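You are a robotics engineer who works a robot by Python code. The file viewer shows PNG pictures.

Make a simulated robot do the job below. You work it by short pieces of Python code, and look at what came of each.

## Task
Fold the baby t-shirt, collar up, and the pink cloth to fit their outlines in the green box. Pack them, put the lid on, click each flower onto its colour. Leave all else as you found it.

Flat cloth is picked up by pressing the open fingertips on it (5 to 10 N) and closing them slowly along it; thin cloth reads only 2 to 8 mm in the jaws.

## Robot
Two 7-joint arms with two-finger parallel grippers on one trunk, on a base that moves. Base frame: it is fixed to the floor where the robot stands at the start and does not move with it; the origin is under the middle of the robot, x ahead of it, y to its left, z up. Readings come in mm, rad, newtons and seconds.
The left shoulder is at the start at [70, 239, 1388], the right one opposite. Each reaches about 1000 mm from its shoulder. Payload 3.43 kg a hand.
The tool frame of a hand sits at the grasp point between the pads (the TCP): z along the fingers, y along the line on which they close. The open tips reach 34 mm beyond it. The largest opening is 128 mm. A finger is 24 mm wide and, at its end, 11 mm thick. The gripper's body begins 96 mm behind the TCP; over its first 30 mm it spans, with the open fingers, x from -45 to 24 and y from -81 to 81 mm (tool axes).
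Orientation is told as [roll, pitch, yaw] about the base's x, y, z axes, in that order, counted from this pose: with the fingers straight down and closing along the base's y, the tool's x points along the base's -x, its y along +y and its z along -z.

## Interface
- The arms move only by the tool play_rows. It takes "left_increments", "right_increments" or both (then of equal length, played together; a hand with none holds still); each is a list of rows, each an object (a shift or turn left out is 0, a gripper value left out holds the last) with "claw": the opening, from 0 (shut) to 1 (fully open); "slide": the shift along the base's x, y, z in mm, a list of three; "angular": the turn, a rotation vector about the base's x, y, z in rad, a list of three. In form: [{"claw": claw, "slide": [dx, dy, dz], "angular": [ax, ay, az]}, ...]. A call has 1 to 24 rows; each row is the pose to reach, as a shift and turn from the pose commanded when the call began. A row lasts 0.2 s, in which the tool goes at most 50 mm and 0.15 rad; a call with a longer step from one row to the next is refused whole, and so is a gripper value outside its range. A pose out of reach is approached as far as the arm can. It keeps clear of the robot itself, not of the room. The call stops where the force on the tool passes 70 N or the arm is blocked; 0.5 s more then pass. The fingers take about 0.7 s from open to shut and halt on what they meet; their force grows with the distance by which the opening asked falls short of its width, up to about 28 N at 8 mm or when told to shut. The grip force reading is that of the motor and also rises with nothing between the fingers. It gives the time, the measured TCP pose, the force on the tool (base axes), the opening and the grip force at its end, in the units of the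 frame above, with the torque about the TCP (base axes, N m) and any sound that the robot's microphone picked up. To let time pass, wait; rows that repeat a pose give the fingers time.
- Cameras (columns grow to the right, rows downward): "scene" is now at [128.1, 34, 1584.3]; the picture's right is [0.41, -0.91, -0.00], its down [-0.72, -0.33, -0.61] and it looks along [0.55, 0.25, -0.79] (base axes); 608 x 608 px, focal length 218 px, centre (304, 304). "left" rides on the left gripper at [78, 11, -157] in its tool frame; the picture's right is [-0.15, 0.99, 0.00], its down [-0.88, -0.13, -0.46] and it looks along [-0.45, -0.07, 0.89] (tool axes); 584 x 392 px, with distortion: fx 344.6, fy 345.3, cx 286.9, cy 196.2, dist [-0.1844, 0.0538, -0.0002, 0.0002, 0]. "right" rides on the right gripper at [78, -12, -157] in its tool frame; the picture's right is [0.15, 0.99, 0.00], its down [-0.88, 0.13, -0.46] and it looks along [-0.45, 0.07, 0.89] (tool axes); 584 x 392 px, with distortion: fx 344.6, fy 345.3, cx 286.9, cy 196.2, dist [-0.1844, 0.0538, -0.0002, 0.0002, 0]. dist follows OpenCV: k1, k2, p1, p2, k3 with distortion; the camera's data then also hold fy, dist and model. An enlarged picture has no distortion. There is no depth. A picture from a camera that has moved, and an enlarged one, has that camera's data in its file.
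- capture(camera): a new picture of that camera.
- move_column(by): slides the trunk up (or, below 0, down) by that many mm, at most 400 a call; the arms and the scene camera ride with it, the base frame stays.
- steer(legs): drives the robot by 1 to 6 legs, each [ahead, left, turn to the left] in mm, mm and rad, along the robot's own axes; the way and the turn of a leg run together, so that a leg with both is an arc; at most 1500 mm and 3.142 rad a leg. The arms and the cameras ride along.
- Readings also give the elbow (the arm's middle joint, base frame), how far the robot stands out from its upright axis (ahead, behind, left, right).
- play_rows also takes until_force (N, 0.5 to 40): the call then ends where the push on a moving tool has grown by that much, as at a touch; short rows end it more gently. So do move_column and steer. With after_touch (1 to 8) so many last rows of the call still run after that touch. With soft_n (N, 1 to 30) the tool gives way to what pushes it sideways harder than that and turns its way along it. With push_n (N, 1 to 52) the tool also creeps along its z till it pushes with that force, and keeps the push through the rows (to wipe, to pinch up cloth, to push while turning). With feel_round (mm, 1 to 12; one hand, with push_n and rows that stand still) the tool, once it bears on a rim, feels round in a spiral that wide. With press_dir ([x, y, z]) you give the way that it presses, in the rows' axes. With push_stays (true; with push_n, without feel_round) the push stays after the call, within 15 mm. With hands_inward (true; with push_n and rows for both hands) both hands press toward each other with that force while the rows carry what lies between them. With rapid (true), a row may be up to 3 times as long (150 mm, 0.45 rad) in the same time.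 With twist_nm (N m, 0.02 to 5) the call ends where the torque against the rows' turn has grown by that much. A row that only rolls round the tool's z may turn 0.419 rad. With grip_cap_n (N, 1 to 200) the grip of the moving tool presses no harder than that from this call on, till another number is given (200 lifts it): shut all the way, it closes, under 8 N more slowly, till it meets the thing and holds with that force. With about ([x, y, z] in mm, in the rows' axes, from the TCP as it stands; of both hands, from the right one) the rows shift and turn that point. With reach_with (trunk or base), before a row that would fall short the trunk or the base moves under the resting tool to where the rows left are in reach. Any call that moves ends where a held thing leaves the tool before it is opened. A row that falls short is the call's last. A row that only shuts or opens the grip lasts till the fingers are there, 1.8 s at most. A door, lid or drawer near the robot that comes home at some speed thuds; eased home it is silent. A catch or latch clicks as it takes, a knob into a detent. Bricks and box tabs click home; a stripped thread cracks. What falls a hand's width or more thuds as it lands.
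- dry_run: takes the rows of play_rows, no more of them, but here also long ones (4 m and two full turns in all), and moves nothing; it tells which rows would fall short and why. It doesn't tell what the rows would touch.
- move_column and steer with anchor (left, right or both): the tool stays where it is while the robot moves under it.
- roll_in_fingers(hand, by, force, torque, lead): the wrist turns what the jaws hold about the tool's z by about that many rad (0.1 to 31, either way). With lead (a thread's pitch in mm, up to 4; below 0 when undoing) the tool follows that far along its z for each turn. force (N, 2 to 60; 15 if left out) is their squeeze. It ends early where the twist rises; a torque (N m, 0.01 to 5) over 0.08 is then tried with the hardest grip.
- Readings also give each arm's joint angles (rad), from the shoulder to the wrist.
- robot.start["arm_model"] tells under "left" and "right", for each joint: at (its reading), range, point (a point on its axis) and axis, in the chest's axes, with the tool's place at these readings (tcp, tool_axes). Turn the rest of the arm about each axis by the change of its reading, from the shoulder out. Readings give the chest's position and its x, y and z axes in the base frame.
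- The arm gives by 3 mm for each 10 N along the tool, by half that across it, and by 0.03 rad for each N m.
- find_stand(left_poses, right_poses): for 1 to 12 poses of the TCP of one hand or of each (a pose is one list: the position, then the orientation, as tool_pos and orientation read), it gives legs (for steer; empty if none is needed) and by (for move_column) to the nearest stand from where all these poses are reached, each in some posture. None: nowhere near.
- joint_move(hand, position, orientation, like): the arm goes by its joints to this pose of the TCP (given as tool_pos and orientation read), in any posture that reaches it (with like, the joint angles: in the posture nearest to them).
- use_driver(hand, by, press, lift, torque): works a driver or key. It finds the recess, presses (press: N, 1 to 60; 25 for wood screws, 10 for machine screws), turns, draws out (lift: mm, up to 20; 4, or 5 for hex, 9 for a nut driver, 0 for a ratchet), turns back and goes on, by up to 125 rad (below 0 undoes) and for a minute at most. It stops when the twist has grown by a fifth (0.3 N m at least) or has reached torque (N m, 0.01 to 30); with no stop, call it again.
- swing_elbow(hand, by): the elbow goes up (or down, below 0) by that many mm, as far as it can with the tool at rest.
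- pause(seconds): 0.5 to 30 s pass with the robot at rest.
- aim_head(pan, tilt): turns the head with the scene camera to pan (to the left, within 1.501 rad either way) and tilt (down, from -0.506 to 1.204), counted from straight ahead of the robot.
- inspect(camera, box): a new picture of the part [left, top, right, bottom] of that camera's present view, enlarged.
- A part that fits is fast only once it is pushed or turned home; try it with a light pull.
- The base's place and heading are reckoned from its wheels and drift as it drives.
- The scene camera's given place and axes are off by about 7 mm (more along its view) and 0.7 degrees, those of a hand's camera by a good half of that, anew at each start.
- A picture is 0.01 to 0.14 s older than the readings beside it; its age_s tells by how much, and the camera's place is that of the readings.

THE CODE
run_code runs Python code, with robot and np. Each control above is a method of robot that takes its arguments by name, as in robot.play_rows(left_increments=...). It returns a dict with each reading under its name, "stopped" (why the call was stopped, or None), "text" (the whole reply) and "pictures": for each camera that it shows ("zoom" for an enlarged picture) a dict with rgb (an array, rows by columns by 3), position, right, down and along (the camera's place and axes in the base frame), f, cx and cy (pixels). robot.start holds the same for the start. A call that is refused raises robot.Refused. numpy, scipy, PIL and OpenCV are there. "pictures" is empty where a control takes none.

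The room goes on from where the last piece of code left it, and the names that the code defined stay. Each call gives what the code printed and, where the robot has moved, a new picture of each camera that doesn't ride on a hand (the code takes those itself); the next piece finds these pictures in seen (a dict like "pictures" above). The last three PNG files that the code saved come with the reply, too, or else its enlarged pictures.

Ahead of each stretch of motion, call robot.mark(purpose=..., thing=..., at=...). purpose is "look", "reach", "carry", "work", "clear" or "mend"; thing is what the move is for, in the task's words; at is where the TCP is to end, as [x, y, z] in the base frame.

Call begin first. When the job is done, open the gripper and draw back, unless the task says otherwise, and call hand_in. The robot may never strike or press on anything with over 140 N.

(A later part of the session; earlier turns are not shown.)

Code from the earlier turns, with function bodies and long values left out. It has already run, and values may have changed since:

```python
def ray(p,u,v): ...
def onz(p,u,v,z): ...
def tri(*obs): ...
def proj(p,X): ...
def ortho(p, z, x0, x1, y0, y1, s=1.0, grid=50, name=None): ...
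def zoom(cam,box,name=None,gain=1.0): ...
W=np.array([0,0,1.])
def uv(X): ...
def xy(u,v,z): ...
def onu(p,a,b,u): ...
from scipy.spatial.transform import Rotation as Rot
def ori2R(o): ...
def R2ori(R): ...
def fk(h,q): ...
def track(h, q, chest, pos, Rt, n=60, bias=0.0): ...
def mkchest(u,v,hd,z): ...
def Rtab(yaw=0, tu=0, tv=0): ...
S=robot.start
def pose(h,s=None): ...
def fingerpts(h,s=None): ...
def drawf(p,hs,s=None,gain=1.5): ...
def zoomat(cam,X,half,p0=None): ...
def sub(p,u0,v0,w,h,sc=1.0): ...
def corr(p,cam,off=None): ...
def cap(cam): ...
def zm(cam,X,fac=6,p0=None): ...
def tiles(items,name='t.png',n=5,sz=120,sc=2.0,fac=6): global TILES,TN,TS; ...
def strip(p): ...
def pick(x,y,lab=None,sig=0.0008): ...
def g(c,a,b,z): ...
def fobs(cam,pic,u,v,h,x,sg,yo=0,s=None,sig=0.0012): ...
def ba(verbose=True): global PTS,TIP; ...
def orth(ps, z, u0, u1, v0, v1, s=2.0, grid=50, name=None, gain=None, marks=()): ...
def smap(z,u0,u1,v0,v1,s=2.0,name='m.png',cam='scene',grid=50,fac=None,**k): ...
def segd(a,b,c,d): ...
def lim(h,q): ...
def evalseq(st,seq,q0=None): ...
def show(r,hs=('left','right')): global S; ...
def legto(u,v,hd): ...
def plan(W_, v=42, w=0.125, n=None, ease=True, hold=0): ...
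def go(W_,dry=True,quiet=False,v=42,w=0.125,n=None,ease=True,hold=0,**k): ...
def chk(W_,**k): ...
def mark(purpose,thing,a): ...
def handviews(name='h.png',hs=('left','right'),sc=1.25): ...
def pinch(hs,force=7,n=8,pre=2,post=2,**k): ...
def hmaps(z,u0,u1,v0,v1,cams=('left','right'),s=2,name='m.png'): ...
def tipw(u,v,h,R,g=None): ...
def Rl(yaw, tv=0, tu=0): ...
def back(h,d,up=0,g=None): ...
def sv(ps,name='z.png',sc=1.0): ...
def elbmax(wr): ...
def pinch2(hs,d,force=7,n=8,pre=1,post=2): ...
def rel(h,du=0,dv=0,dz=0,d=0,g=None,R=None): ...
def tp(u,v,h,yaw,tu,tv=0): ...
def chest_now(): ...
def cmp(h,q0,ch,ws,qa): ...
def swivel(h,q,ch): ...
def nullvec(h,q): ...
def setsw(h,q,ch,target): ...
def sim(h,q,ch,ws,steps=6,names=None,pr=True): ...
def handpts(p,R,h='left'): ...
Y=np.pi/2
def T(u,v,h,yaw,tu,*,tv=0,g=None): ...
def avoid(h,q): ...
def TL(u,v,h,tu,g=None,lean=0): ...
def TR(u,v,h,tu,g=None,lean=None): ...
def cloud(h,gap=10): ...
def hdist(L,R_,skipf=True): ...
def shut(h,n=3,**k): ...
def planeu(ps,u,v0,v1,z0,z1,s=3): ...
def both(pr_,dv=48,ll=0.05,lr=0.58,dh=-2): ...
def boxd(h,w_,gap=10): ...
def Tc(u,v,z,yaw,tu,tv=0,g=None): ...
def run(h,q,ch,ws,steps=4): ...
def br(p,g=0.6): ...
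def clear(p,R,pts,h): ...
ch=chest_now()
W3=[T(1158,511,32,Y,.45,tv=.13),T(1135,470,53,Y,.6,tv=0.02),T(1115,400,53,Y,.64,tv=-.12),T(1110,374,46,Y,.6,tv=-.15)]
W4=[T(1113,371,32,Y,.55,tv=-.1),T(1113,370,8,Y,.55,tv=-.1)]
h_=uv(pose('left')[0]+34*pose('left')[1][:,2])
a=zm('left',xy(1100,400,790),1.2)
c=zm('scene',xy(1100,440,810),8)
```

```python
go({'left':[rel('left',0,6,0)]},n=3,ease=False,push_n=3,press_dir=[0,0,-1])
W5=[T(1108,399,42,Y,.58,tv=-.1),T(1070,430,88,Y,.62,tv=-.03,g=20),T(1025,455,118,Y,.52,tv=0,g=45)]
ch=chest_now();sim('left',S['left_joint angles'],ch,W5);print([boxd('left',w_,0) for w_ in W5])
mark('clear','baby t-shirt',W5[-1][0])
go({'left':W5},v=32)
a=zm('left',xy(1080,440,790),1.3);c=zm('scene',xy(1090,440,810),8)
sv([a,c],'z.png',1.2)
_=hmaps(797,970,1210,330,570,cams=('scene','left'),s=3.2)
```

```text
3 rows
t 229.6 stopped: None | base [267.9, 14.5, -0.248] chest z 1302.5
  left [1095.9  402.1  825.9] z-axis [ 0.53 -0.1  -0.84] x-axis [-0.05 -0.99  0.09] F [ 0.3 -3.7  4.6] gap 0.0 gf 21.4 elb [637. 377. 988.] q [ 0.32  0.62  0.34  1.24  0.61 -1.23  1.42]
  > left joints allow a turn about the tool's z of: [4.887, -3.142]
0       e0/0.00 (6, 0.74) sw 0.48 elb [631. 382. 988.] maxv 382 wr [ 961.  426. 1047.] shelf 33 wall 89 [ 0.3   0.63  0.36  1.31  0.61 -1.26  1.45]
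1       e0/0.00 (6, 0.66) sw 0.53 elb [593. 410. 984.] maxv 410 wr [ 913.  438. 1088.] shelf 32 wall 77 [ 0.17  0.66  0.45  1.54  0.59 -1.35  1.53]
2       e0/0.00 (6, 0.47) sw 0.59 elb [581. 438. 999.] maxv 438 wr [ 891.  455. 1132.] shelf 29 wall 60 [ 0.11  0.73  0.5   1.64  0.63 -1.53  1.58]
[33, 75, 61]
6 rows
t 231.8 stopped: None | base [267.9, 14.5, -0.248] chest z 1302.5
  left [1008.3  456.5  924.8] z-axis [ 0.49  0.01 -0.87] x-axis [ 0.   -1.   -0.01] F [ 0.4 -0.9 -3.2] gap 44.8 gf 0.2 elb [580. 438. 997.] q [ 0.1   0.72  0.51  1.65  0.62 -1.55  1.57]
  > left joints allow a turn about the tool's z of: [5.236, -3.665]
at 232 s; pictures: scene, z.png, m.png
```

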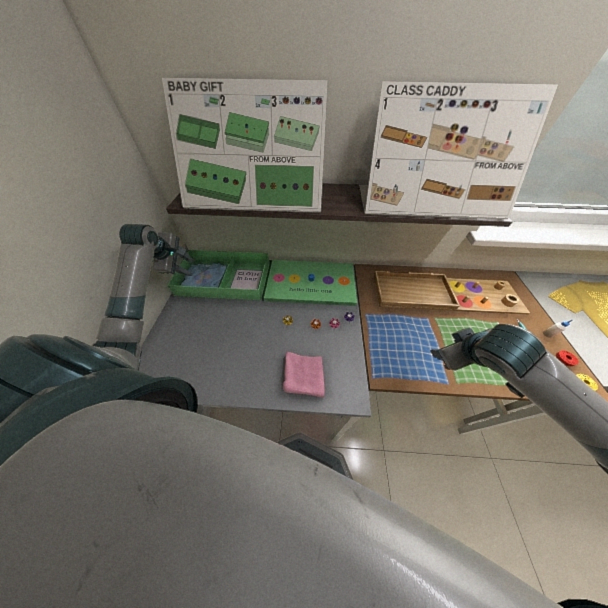

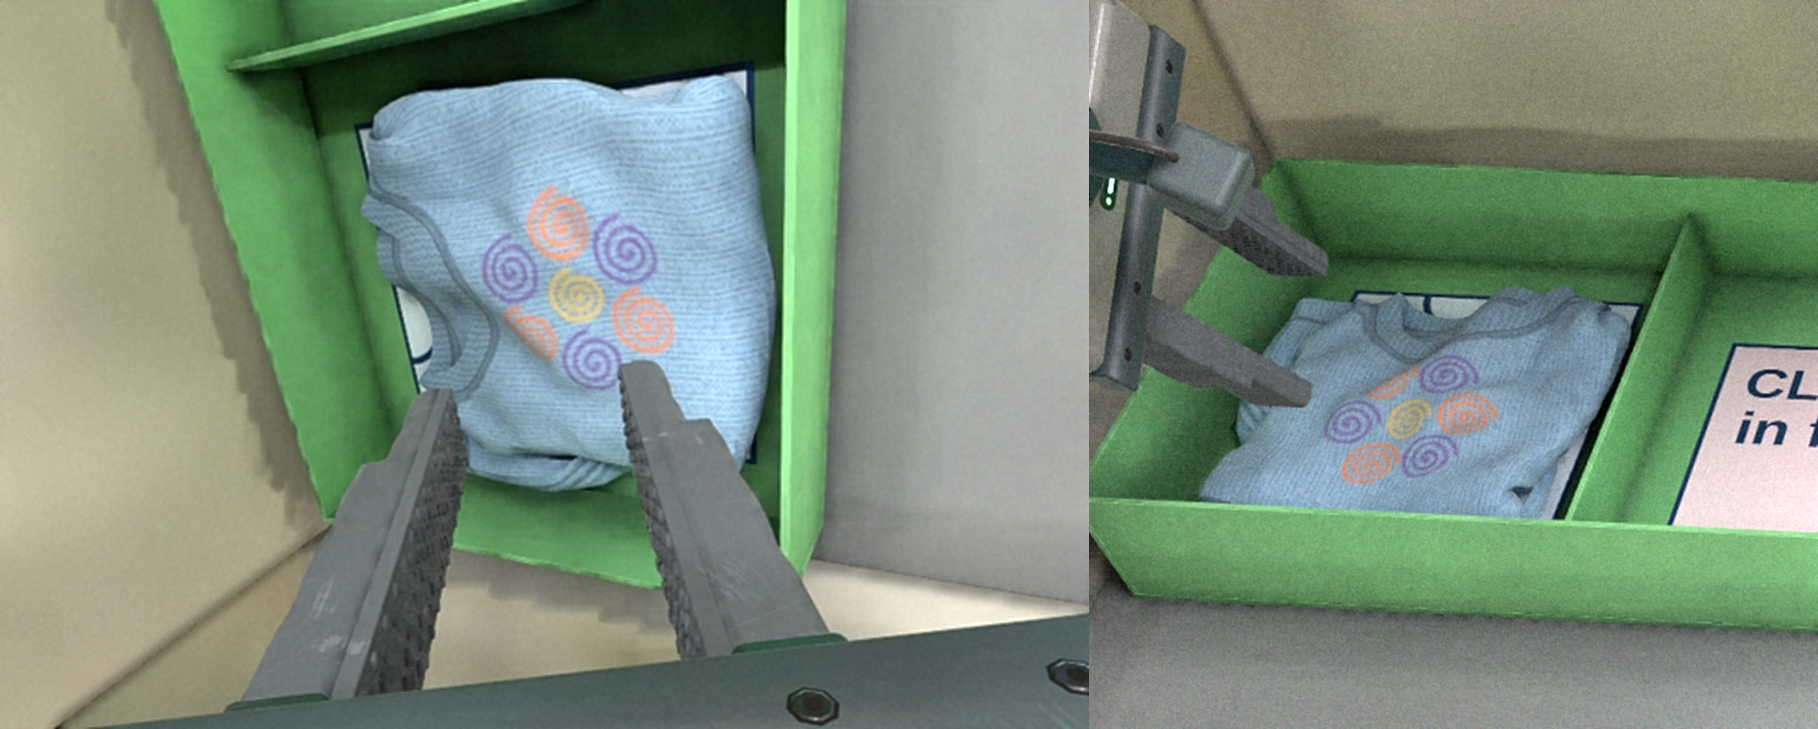

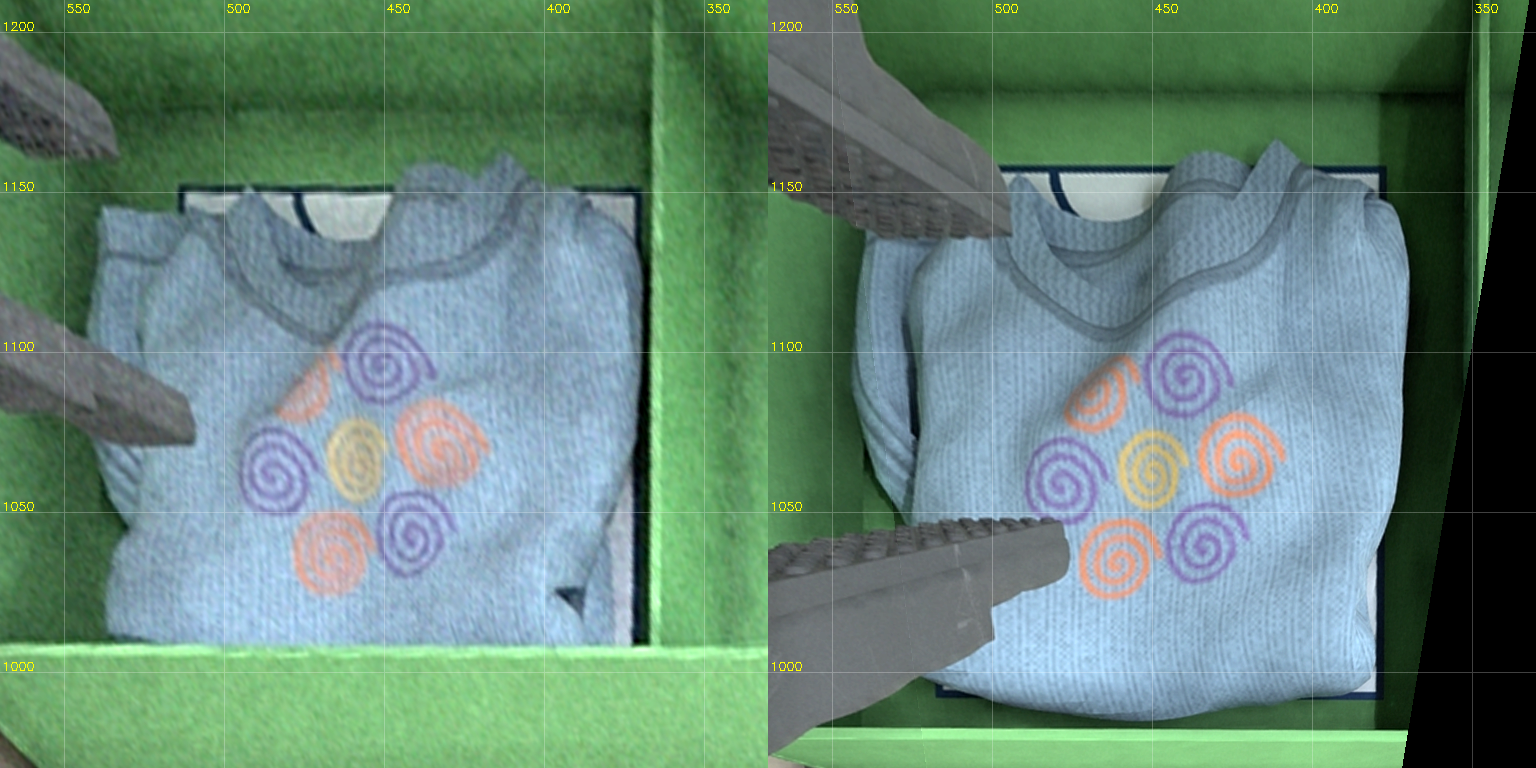

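```python
ka=729.6/391;kc=729.6/608
def t2(pa,pc): 
    x,e=tri((a,pa[0]/ka,pa[1]/ka),(c,(pc[0]-1089)/kc,pc[1]/kc));return uv(x).round(),e
for nm,pa,pc in [('yellow',(577,294),(1409,418)),('orange R',(558,226),(1466,412)),('purple far',(510,270),(1445,374)),('purple nr',(624,250),(1430,457)),('orange near',(644,320),(1370,465)),('purple L',(591,358),(1353,424)),('rcollar',(361,209),(1570,287)),('lcollar',(420,377),(1398,293)),('neck',(497,337),(1420,360))]:
    print(nm,*t2(pa,pc))
for nm,pc in [('hem corner',(1302,298)),('flare',(1240,400)),('fold L',(1200,492))]:
    print(nm,[uv(onz(c,(pc[0]-1089)/kc,pc[1]/kc,z)).round()[:2] for z in (788,797,810,825)])
for nm,pa in [('flare',(560,491)),('foldL',(742,468)),('near',(776,320)),('right',(540,79)),('right2',(430,89)),('outl1',(355,125)),('outl2',(752,62)),('outl3',(756,463))]:
    print(nm,[uv(onz(a,pa[0]/ka,pa[1]/ka,z)).round()[:2] for z in (783,790,797,810,825)])
```

```text
yellow [1052.  445.  815.] [1.7, 1.7]
orange R [1055.  420.  816.] [1.2, 1.2]
purple far [1074.  434.  822.] [1.8, 1.8]
purple nr [1034.  431.  808.] [1.8, 1.8]
orange near [1030.  458.  806.] [2.0, 2.0]
purple L [1052.  473.  809.] [2.2, 2.2]
rcollar [1163.  410.  797.] [1.6, 1.6]
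lcollar [1140.  483.  810.] [1.9, 1.9]
neck [1107.  468.  795.] [0.6, 0.6]
hem corner [array([1155.,  546.]), array([1145.,  539.]), array([1131.,  528.]), array([1115.,  516.])]
flare [array([1082.,  549.]), array([1074.,  542.]), array([1061.,  531.]), array([1047.,  519.])]
fold L [array([1023.,  544.]), array([1015.,  537.]), array([1003.,  526.]), array([990., 514.])]
flare [array([1093.,  551.]), array([1089.,  547.]), array([1085.,  542.]), array([1076.,  534.]), array([1067.,  525.])]
foldL [array([1002.,  527.]), array([1000.,  524.]), array([998., 520.]), array([994., 513.]), array([990., 504.])]
near [array([988., 463.]), array([986., 461.]), array([985., 459.]), array([982., 455.]), array([978., 450.])]
right [array([1075.,  372.]), array([1071.,  372.]), array([1067.,  372.]), array([1059.,  373.]), array([1051.,  373.])]
right2 [array([1126.,  368.]), array([1121.,  369.]), array([1115.,  369.]), array([1106.,  370.]), array([1094.,  370.])]
outl1 [array([1170.,  377.]), array([1164.,  377.]), array([1157.,  377.]), array([1145.,  377.]), array([1132.,  377.])]
outl2 [array([996., 378.]), array([994., 378.]), array([992., 378.]), array([989., 378.]), array([985., 378.])]
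outl3 [array([996., 524.]), array([994., 521.]), array([992., 517.]), array([989., 510.]), array([985., 502.])]
at 232 s; pictures: none, as the robot has not moved
```

```python
hem=[T(1078,498,74,Y,.52,tv=.08,g=20),T(1128,524,46,Y,.46,tv=.125,g=0),T(1150,533,28,Y,.42,tv=.14,g=0)]
ch=chest_now();sim('left',S['left_joint angles'],ch,hem+[T(1150,533,12,Y,.42,tv=.14),T(1166,503,12,Y,.42,tv=.14)]);print([boxd('left',w_,w_[2]) for w_ in hem])
mark('reach','baby t-shirt',hem[-1][0])
go({'left':hem},v=32)
a=zm('left',xy(1130,520,790),1.6);c=zm('scene',xy(1120,510,810),9)
sv([a,c],'z.png',1.2)
_=hmaps(790,1030,1210,420,580,cams=('scene','left'),s=4)
```

```text
0       e0/0.00 (6, 0.65) sw 0.58 elb [ 619.  427. 1011.] maxv 437 wr [ 944.  476. 1088.] shelf 29 wall 34 [ 0.24  0.74  0.4   1.35  0.54 -1.36  1.49]
1       e0/0.00 (6, 0.77) sw 0.53 elb [ 682.  406. 1048.] maxv 424 wr [1009.  490. 1066.] shelf 18 wall 18 [ 0.48  0.76  0.25  0.97  0.47 -1.23  1.4 ]
2       e0/0.00 (4, 0.67) sw 0.48 elb [ 722.  387. 1079.] maxv 403 wr [1041.  495. 1052.] shelf 25 wall 12 [ 0.65  0.76  0.17  0.7   0.42 -1.14  1.32]
3       e0/0.00 (4, 0.61) sw 0.47 elb [ 725.  383. 1079.] maxv 387 wr [1041.  495. 1036.] shelf 28 wall 12 [ 0.67  0.75  0.17  0.64  0.42 -1.09  1.3 ]
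4       e0/0.00 (4, 0.59) sw 0.44 elb [ 737.  365. 1082.] maxv 380 wr [1057.  465. 1036.] shelf 23 wall 42 [ 0.72  0.71  0.14  0.62  0.38 -1.08  1.34]
[39, 13, 4]
7 rows
t 233.8 stopped: None | base [267.8, 14.5, -0.248] chest z 1302.5
  left [1136.3  529.6  837.8] z-axis [ 0.41  0.14 -0.9 ] x-axis [ 0.06 -0.99 -0.13] F [ 0.6 -1.5 -1.4] gap 0.0 gf 22.0 elb [ 717.  390. 1074.] q [ 0.63  0.76  0.2   0.74  0.43 -1.15  1.32]
  > left joints allow a turn about the tool's z of: [4.538, -2.269]
at 234 s; pictures: scene, z.png, m.png
```

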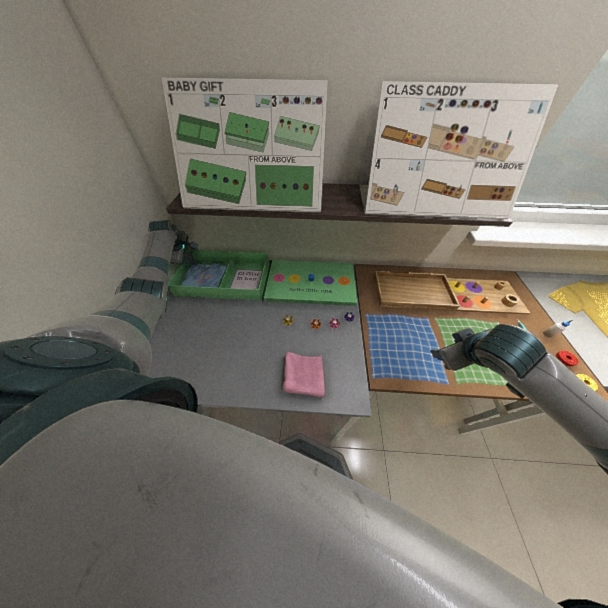

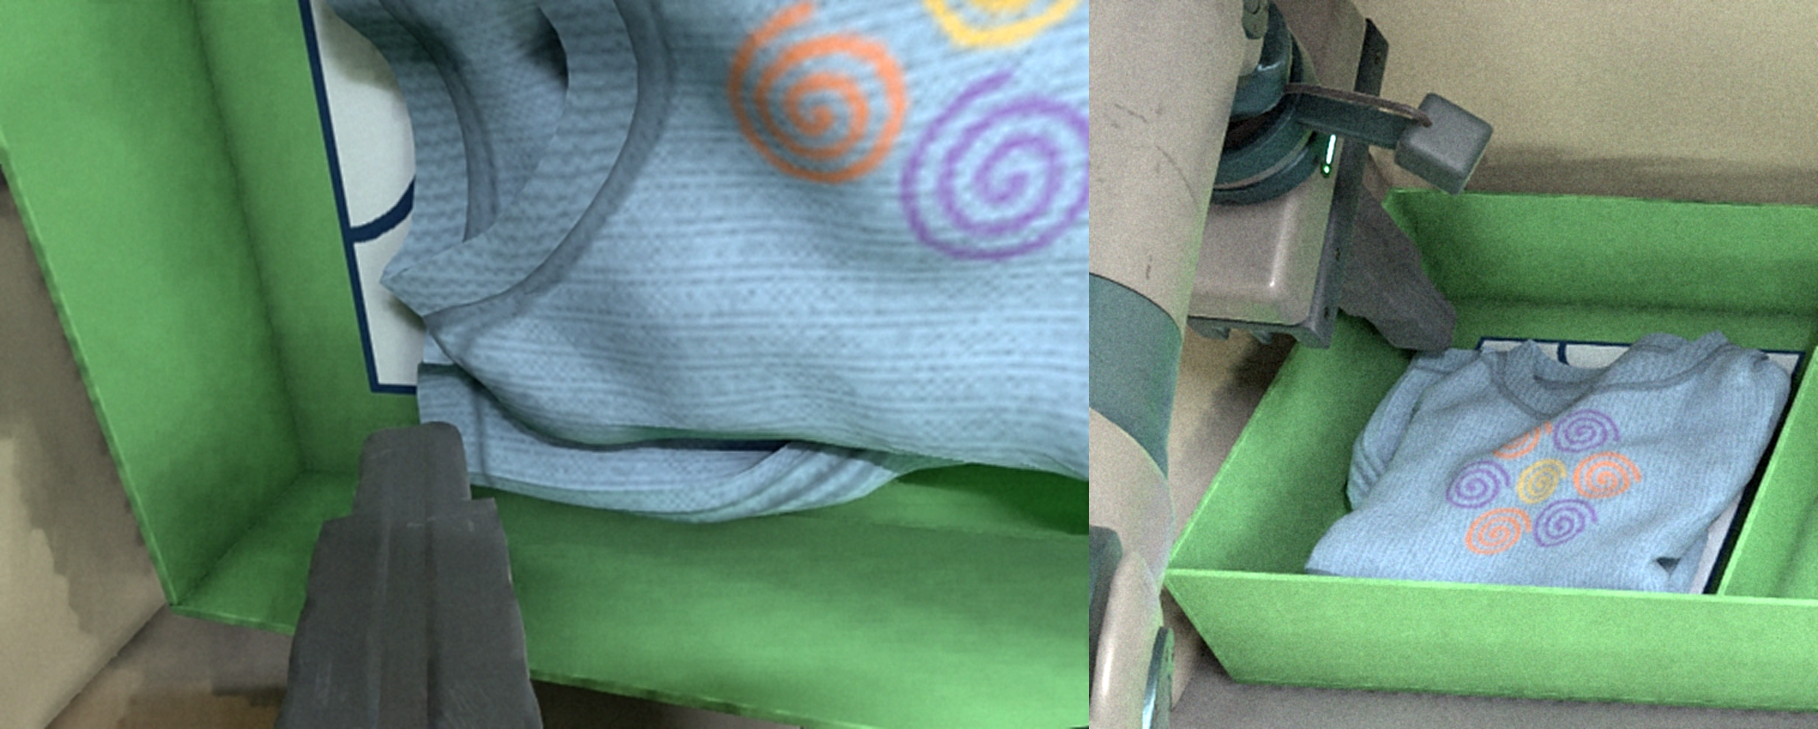

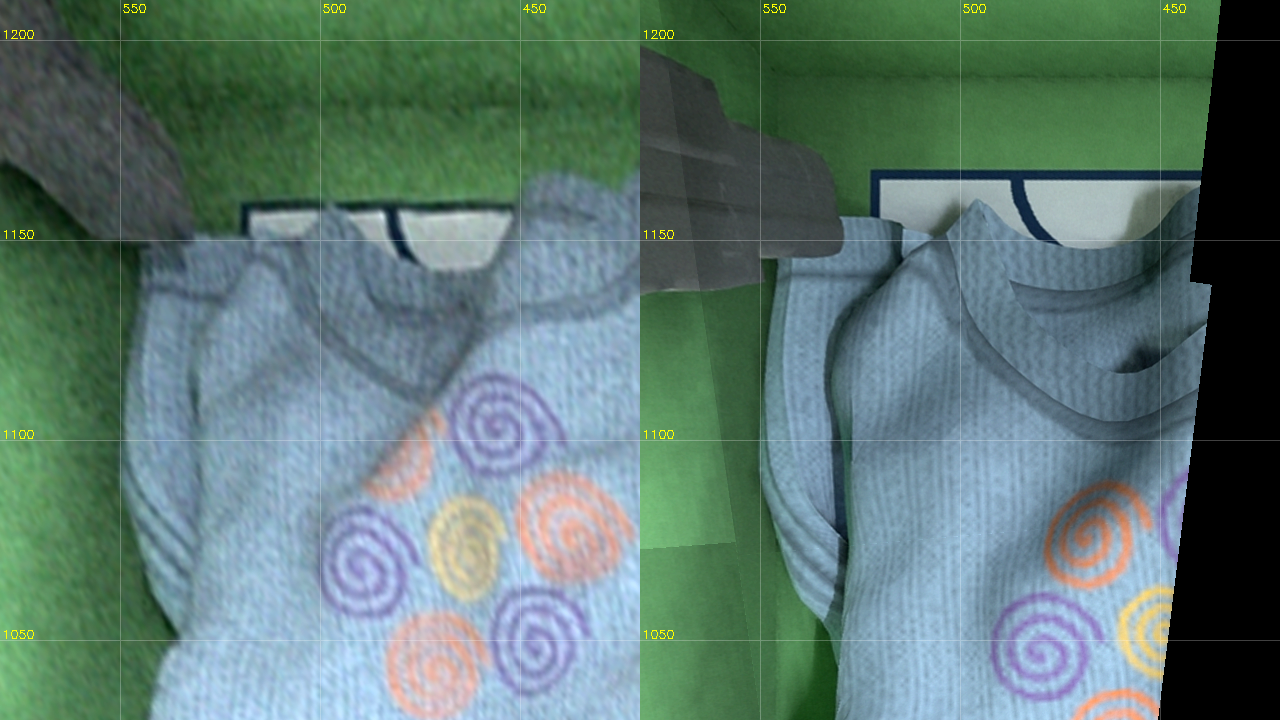

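```python
mark('work','baby t-shirt',T(1168,504,12,Y,.42,tv=.14)[0])
go({'left':[rel('left',1,-1,-8),rel('left',1,-1,-22)]},n=6,ease=False,until_force=3.5)
h_=uv(pose('left')[0]+34*pose('left')[1][:,2]);print('tips',h_.round(1))
if S['stopped'] and h_[2]<798:
    go({'left':[rel('left',0,0,0),rel('left',11,-7,0),rel('left',19,-30,0)]},n=8,ease=False,push_n=3,press_dir=[0,0,-1])
a=zm('left',xy(1130,500,790),1.6);c=zm('scene',xy(1100,470,810),8)
sv([a,c],'z.png',1.2)
_=hmaps(793,980,1210,340,580,cams=('scene','left'),s=3.2)
```

```text
6 rows
t 235.7 stopped: stopped in row 6 (left hand): the force on the tool changed by as much as was asked; the commanded pose now lies on the row's line, as far along as the tool got | base [267.9, 14.5, -0.248] chest z 1302.5
  left [1137.4  527.6  823.1] z-axis [ 0.41  0.14 -0.9 ] x-axis [ 0.06 -0.99 -0.13] F [-0.1 -0.4 -0.2] gap 0.0 gf 21.7 elb [ 720.  385. 1074.] q [ 0.64  0.75  0.19  0.69  0.42 -1.11  1.31]
  > left joints allow a turn about the tool's z of: [4.538, -2.094]
  > stopped in row 6 (left hand): the force on the tool changed by as much as was asked; the commanded pose now lies on the row's line, as far along as the tool got
tips [1151.2  532.3  792.4]
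8 rows
t 237.8 stopped: None | base [267.9, 14.6, -0.248] chest z 1302.5
  left [1156.6  499.1  822.6] z-axis [ 0.41  0.14 -0.9 ] x-axis [ 0.06 -0.99 -0.13] F [1.2 1.3 3. ] gap 0.0 gf 21.6 elb [ 738.  365. 1080.] q [ 0.71  0.71  0.15  0.63  0.37 -1.09  1.34]
  > left joints allow a turn about the tool's z of: [4.538, -1.92]
at 238 s; pictures: scene, z.png, m.png
```

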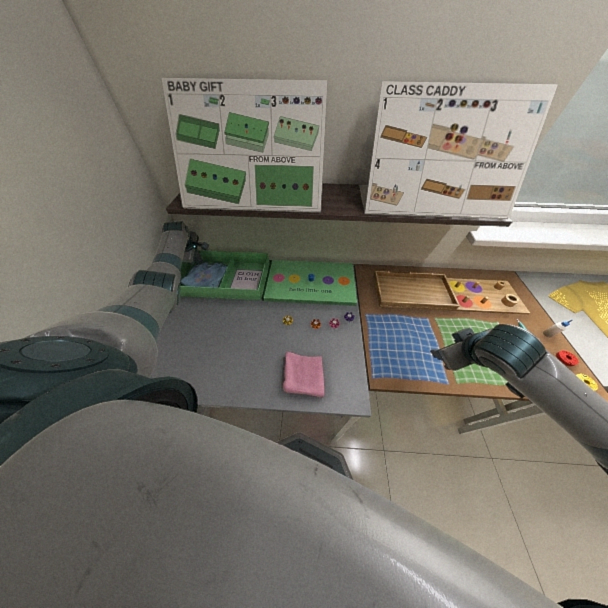

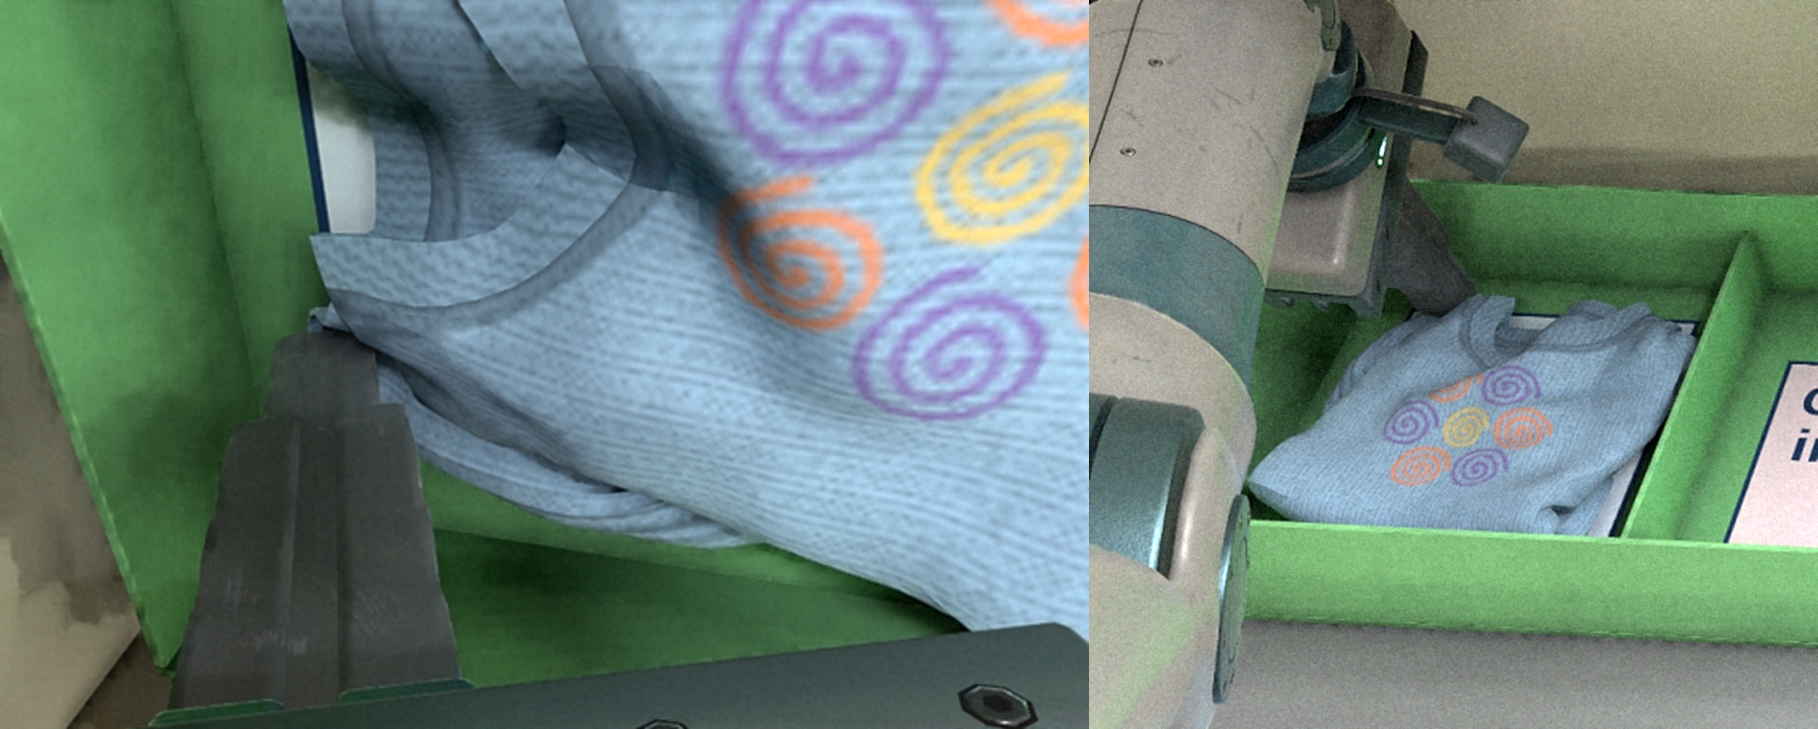

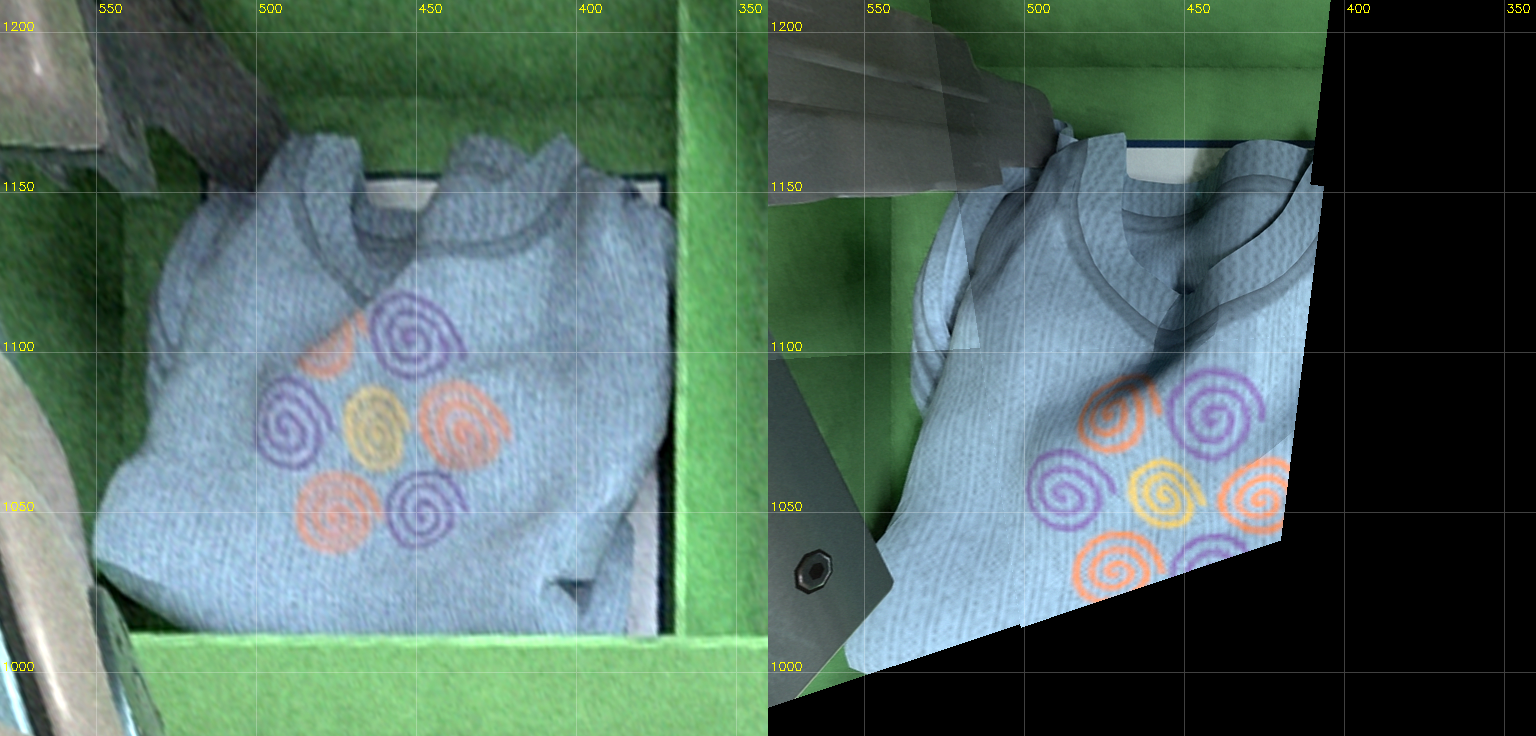

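```python
W5=[T(1166,510,34,Y,.48,tv=.14),T(1110,490,72,Y,.6,tv=.06,g=20),T(1015,460,118,Y,.52,tv=0,g=70)]
ch=chest_now();sim('left',S['left_joint angles'],ch,W5);print([boxd('left',w_,0) for w_ in W5])
mark('clear','baby t-shirt',W5[-1][0])
go({'left':W5},v=32)
a=zm('left',xy(1080,440,790),1.3);c=zm('scene',xy(1090,440,810),8)
sv([a,c],'z.png',1.2)
_=hmaps(797,970,1210,330,570,cams=('scene','left'),s=3.2)
```

```text
0       e0/0.00 (4, 0.74) sw 0.45 elb [ 719.  377. 1066.] maxv 377 wr [1043.  472. 1051.] shelf 19 wall 35 [ 0.63  0.72  0.19  0.77  0.4  -1.12  1.37]
1       e0/0.00 (6, 0.76) sw 0.53 elb [ 631.  413. 1010.] maxv 413 wr [ 958.  474. 1074.] shelf 15 wall 38 [ 0.29  0.72  0.39  1.28  0.53 -1.24  1.45]
2       e0/0.00 (6, 0.46) sw 0.59 elb [572. 441. 996.] maxv 441 wr [ 881.  460. 1132.] shelf 27 wall 55 [ 0.08  0.72  0.53  1.67  0.64 -1.54  1.57]
[11, 47, 54]
8 rows
t 239.9 stopped: None | base [267.9, 14.5, -0.248] chest z 1302.4
  left [997.4 458.7 925.2] z-axis [ 0.49 -0.   -0.87] x-axis [-0. -1.  0.] F [ 1.   0.2 -2.3] gap 70.0 gf 0.1 elb [569. 442. 995.] q [ 0.07  0.72  0.54  1.68  0.65 -1.55  1.58]
  > left joints allow a turn about the tool's z of: [6.283, -3.665]
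at 240 s; pictures: scene, z.png, m.png
```

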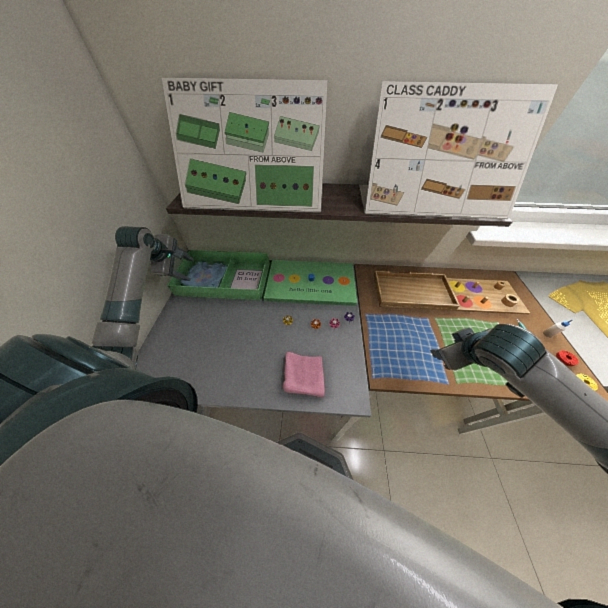

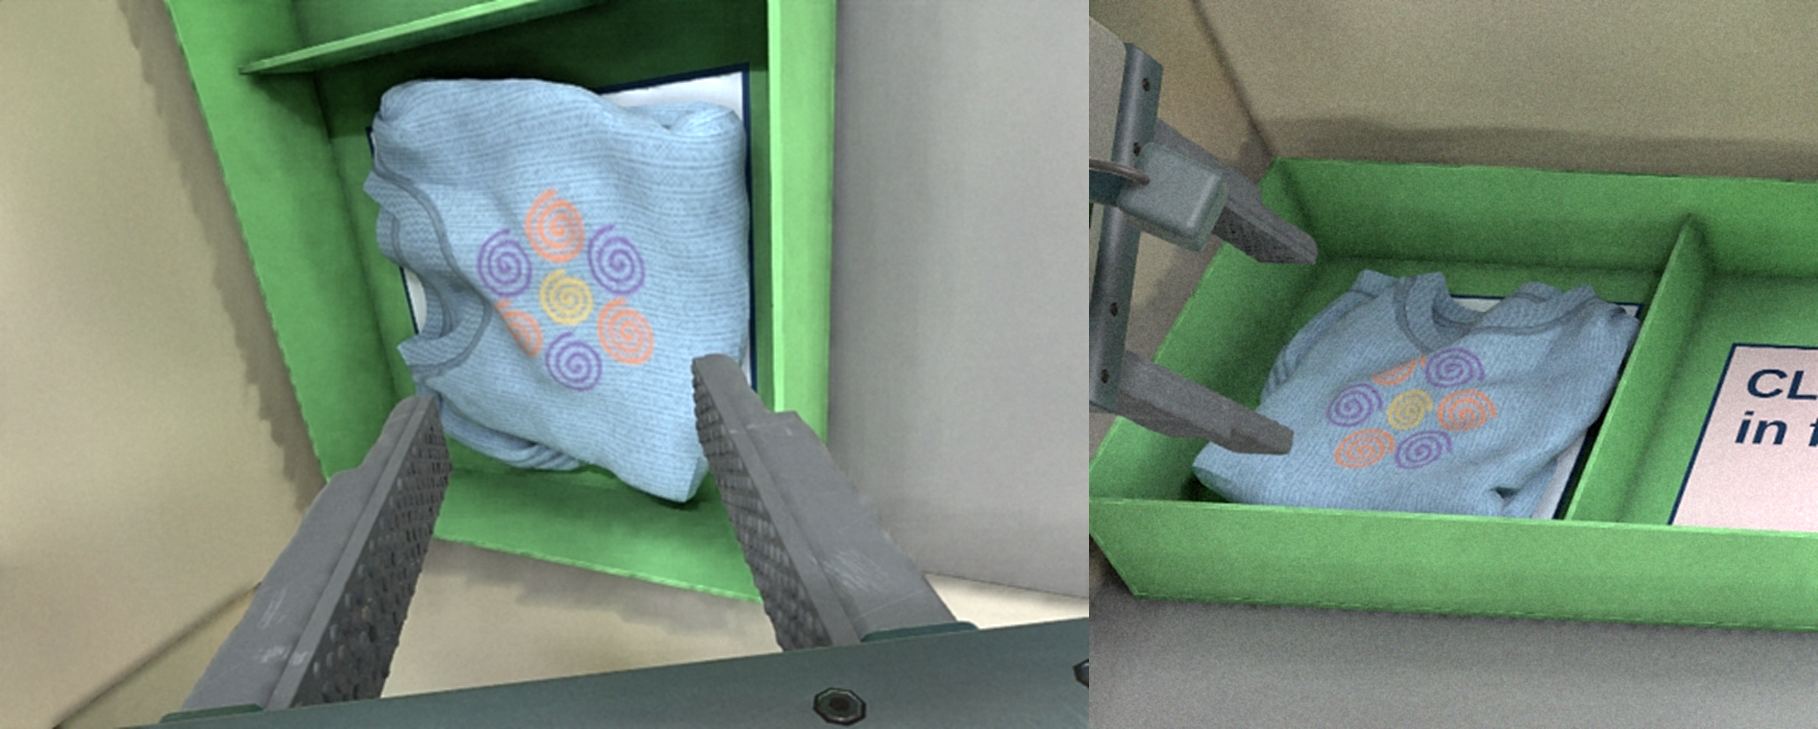

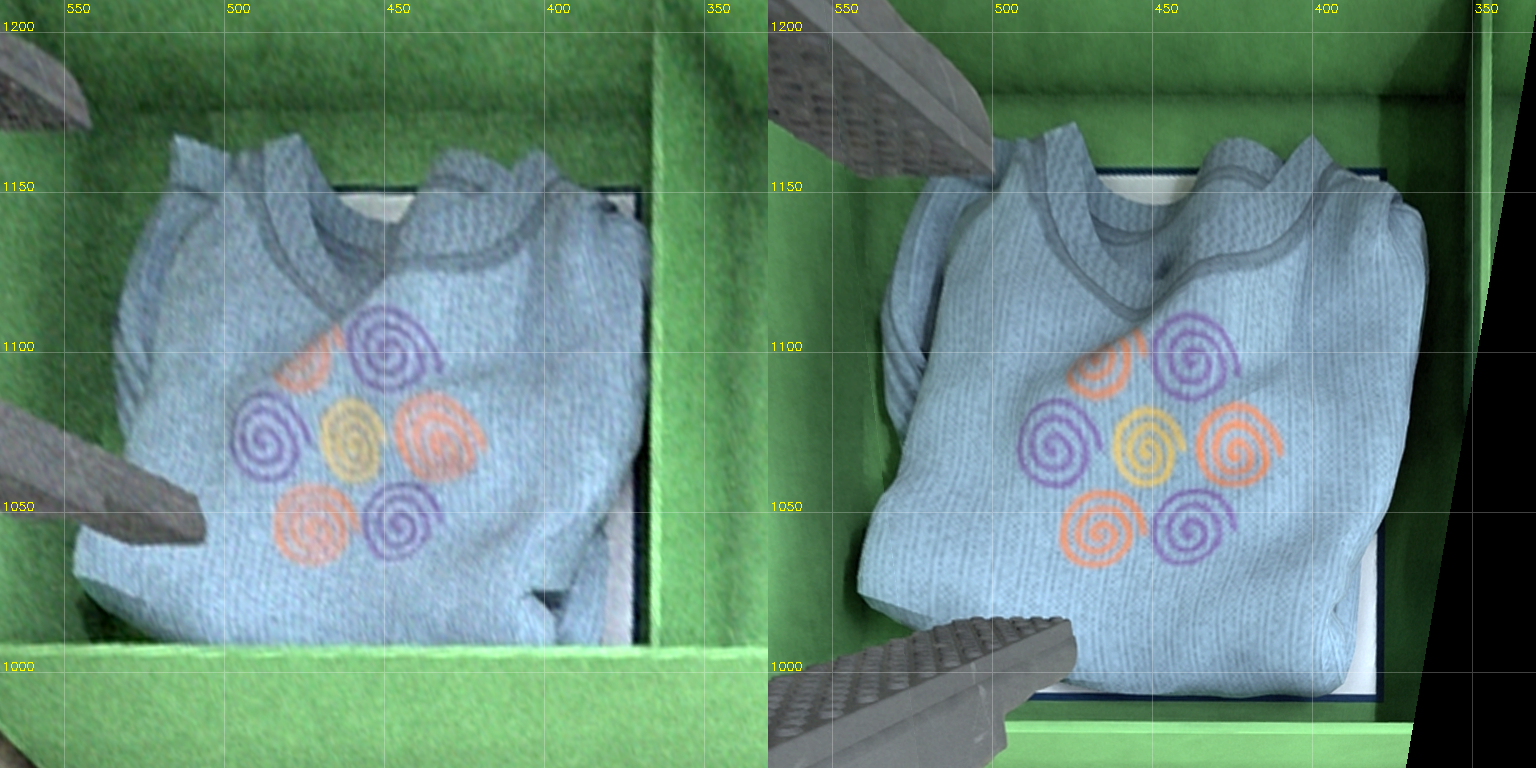

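```python
def Ra(az,t,lean=0,yaw=0):
    # hand pointing along azimuth az (from +u), tilted t; yaw about its own axis
    return Rot.from_rotvec(W*az).as_matrix()@Rtab(yaw,t,lean)
def Ta(u,v,h,az,t,lean=0,g=None,yaw=0): return tipw(u,v,h,Ra(az,t,lean,yaw),g)
G=[Ta(1040,458,112,-.05,.6,0,100,yaw=.75),Ta(1085,460,80,-.157,.62,-.04,128,yaw=.05),Ta(1111,459,45,-.157,.54,-.043,128)]
G2=[Ta(1113.5,458,17,-.157,.5,-.043,128),Ta(1113.5,458,17,0,.5,-.043,108)]
sim('left',S['left_joint angles'],chest_now(),G+G2);print([boxd('left',w_,w_[2]) for w_ in G+G2]);chk({'left':G})
```

```text
0       e0/0.00 (6, 0.75) sw 0.89 elb [ 559.  494. 1041.] maxv 494 wr [ 888.  466. 1115.] shelf 31 wall 21 [-0.03  0.89  0.37  1.61  0.8  -1.26  0.86]
1       e0/0.00 (6, 1.0) sw 1.09 elb [ 594.  507. 1081.] maxv 508 wr [ 932.  495. 1080.] shelf 40 wall 8 [ 0.08  1.01  0.11  1.34  1.06 -1.   -0.02]
2       e0/0.00 (6, 0.96) sw 1.02 elb [ 639.  474. 1076.] maxv 502 wr [ 976.  492. 1056.] shelf 38 wall 15 [ 0.3   0.96 -0.04  1.12  1.04 -1.04 -0.18]
3       e0/0.00 (6, 0.97) sw 0.99 elb [ 653.  458. 1070.] maxv 472 wr [ 988.  490. 1034.] shelf 40 wall 17 [ 0.36  0.92 -0.08  1.02  1.03 -1.04 -0.23]
4       e0/0.00 (6, 0.96) sw 0.99 elb [ 648.  457. 1064.] maxv 458 wr [ 984.  470. 1034.] shelf 43 wall 33 [ 0.34  0.91 -0.08  1.09  0.91 -1.04  0.02]
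[34, 10, 7, 4, 19]
16 rows every row is in reach
at 240 s; pictures: scene
```

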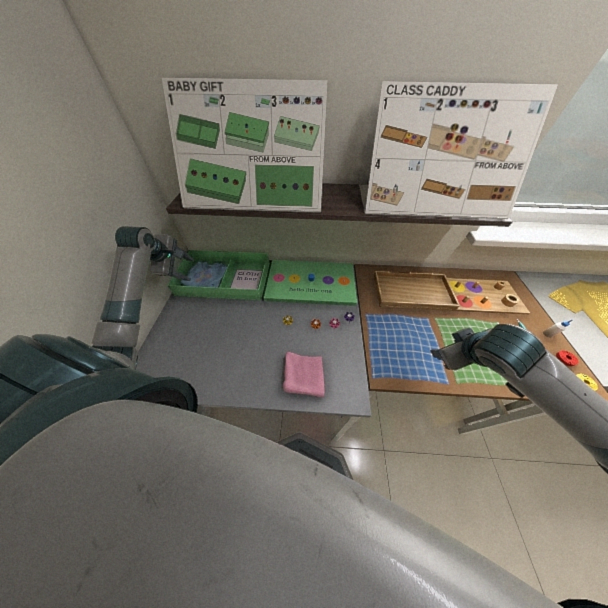

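```python
ch=chest_now();p,R=pose('left')
G=[Ta(1040,450,112,-.03,.6,0,95,yaw=.75),Ta(1085,454,82,-.12,.62,-.03,122,yaw=.03),Ta(1111,457,45,-.15,.54,-.04,122)]
G2=[Ta(1113.5,457.5,17,-.15,.5,-.04,122),Ta(1113.5,457.5,17,0,.5,-.04,102)]
for s_ in (.3,.15,0):
    q=setsw('left',S['left_joint angles'],ch,s_);print(s_,uv(track('left',q,ch,p,R)[3][3]).round(),q.round(2))
    sim('left',q,ch,G+G2)
print([boxd('left',w_,w_[2]+4) for w_ in G+G2])
```

```text
0.3 [597. 379. 965.] [ 0.2   0.56  0.68  1.68  0.47 -1.67  1.37]
0       e0/0.00 (6, 0.59) sw 0.61 elb [572. 440. 994.] maxv 440 wr [ 888.  455. 1115.] shelf 29 wall 36 [ 0.08  0.72  0.49  1.64  0.65 -1.41  0.74]
1       e0/0.00 (6, 0.87) sw 0.86 elb [ 595.  476. 1042.] maxv 476 wr [ 930.  481. 1082.] shelf 39 wall 25 [ 0.11  0.88  0.26  1.39  0.88 -1.14 -0.05]
2       e0/0.00 (6, 0.87) sw 0.83 elb [ 639.  452. 1051.] maxv 472 wr [ 976.  488. 1056.] shelf 35 wall 19 [ 0.3   0.87  0.12  1.13  0.91 -1.14 -0.23]
3       e0/0.00 (6, 0.89) sw 0.81 elb [ 653.  439. 1049.] maxv 450 wr [ 987.  487. 1034.] shelf 38 wall 19 [ 0.36  0.84  0.08  1.03  0.9  -1.12 -0.28]
4       e0/0.00 (6, 0.88) sw 0.80 elb [ 648.  435. 1041.] maxv 438 wr [ 984.  468. 1034.] shelf 42 wall 34 [ 0.34  0.82  0.09  1.09  0.79 -1.12 -0.06]
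0.15 [614. 346. 957.] [ 0.28  0.49  0.75  1.68  0.37 -1.72  1.26]
0       e0/0.00 (6, 0.53) sw 0.47 elb [582. 410. 977.] maxv 410 wr [ 888.  455. 1115.] shelf 29 wall 36 [ 0.14  0.64  0.56  1.64  0.58 -1.48  0.64]
1       e0/0.00 (6, 0.8) sw 0.73 elb [ 598.  455. 1023.] maxv 455 wr [ 930.  481. 1082.] shelf 39 wall 25 [ 0.15  0.81  0.34  1.39  0.82 -1.21 -0.12]
2       e0/0.00 (6, 0.82) sw 0.71 elb [ 642.  437. 1038.] maxv 453 wr [ 975.  488. 1056.] shelf 35 wall 19 [ 0.32  0.81  0.22  1.13  0.84 -1.19 -0.28]
3       e0/0.00 (6, 0.84) sw 0.70 elb [ 655.  425. 1038.] maxv 435 wr [ 987.  487. 1034.] shelf 38 wall 19 [ 0.37  0.8   0.17  1.03  0.82 -1.17 -0.32]
4       e0/0.00 (6, 0.84) sw 0.68 elb [ 650.  420. 1029.] maxv 424 wr [ 984.  468. 1034.] shelf 42 wall 34 [ 0.35  0.77  0.18  1.09  0.71 -1.17 -0.11]
0 [632. 313. 954.] [ 0.35  0.42  0.83  1.68  0.27 -1.76  1.15]
0       e0/0.00 (6, 0.47) sw 0.32 elb [595. 379. 964.] maxv 379 wr [ 888.  455. 1115.] shelf 29 wall 36 [ 0.2   0.56  0.64  1.64  0.5  -1.54  0.54]
1       e0/0.00 (6, 0.73) sw 0.60 elb [ 604.  433. 1006.] maxv 433 wr [ 930.  481. 1082.] shelf 39 wall 25 [ 0.19  0.74  0.42  1.39  0.75 -1.28 -0.19]
2       e0/0.00 (6, 0.77) sw 0.59 elb [ 646.  420. 1026.] maxv 431 wr [ 975.  488. 1056.] shelf 35 wall 19 [ 0.34  0.76  0.31  1.13  0.76 -1.24 -0.33]
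3       e0/0.00 (6, 0.8) sw 0.58 elb [ 658.  410. 1028.] maxv 418 wr [ 987.  487. 1034.] shelf 38 wall 19 [ 0.38  0.75  0.27  1.03  0.74 -1.21 -0.37]
4       e0/0.00 (6, 0.79) sw 0.56 elb [ 653.  403. 1018.] maxv 409 wr [ 984.  468. 1034.] shelf 42 wall 34 [ 0.36  0.72  0.28  1.09  0.64 -1.21 -0.17]
[33, 17, 10, 6, 21]
at 240 s; pictures: none, as the robot has not moved
```

```python
mark('reach','baby t-shirt',G[-1][0])
r=robot.swing_elbow(hand='left',by=-38);show(r,('left',))
q,o=run('left',S['left_joint angles'],chest_now(),G+G2);print(o)
if o['ev']<485:
    go({'left':G},w=.14)
a=zm('left',xy(1100,450,790),1.3);c=zm('scene',xy(1090,440,810),8)
sv([a,c],'z.png',1.2)
_=hmaps(795,970,1210,330,570,cams=('scene','left'),s=3.2)
```

```text
t 241.2 stopped: None | base [267.9, 14.5, -0.248] chest z 1302.9
  left [997.  459.1 926. ] z-axis [ 0.5  -0.   -0.87] x-axis [-0. -1.  0.] F [ 0.6 -0.2 -2.4] gap 70.0 gf 0.2 elb [599. 372. 962.] q [ 0.22  0.55  0.69  1.68  0.45 -1.69  1.35]
{'e': 0, 'm': 0.38, 'j4': 1.02, 'wall': 19, 'shelf': 30, 'ev': 471}
15 rows
t 245.0 stopped: None | base [267.8, 14.5, -0.248] chest z 1302.9
  left [1094.9  460.5  852.9] z-axis [ 0.5  -0.11 -0.86] x-axis [-0.85  0.13 -0.51] F [ 0.4 -1.3 -2.5] gap 122.8 gf 0.1 elb [ 638.  451. 1049.] q [ 0.29  0.86  0.14  1.15  0.9  -1.15 -0.22]
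  > left joints allow a turn about the tool's z of: [2.967, -4.712]
at 245 s; pictures: scene, z.png, m.png
```

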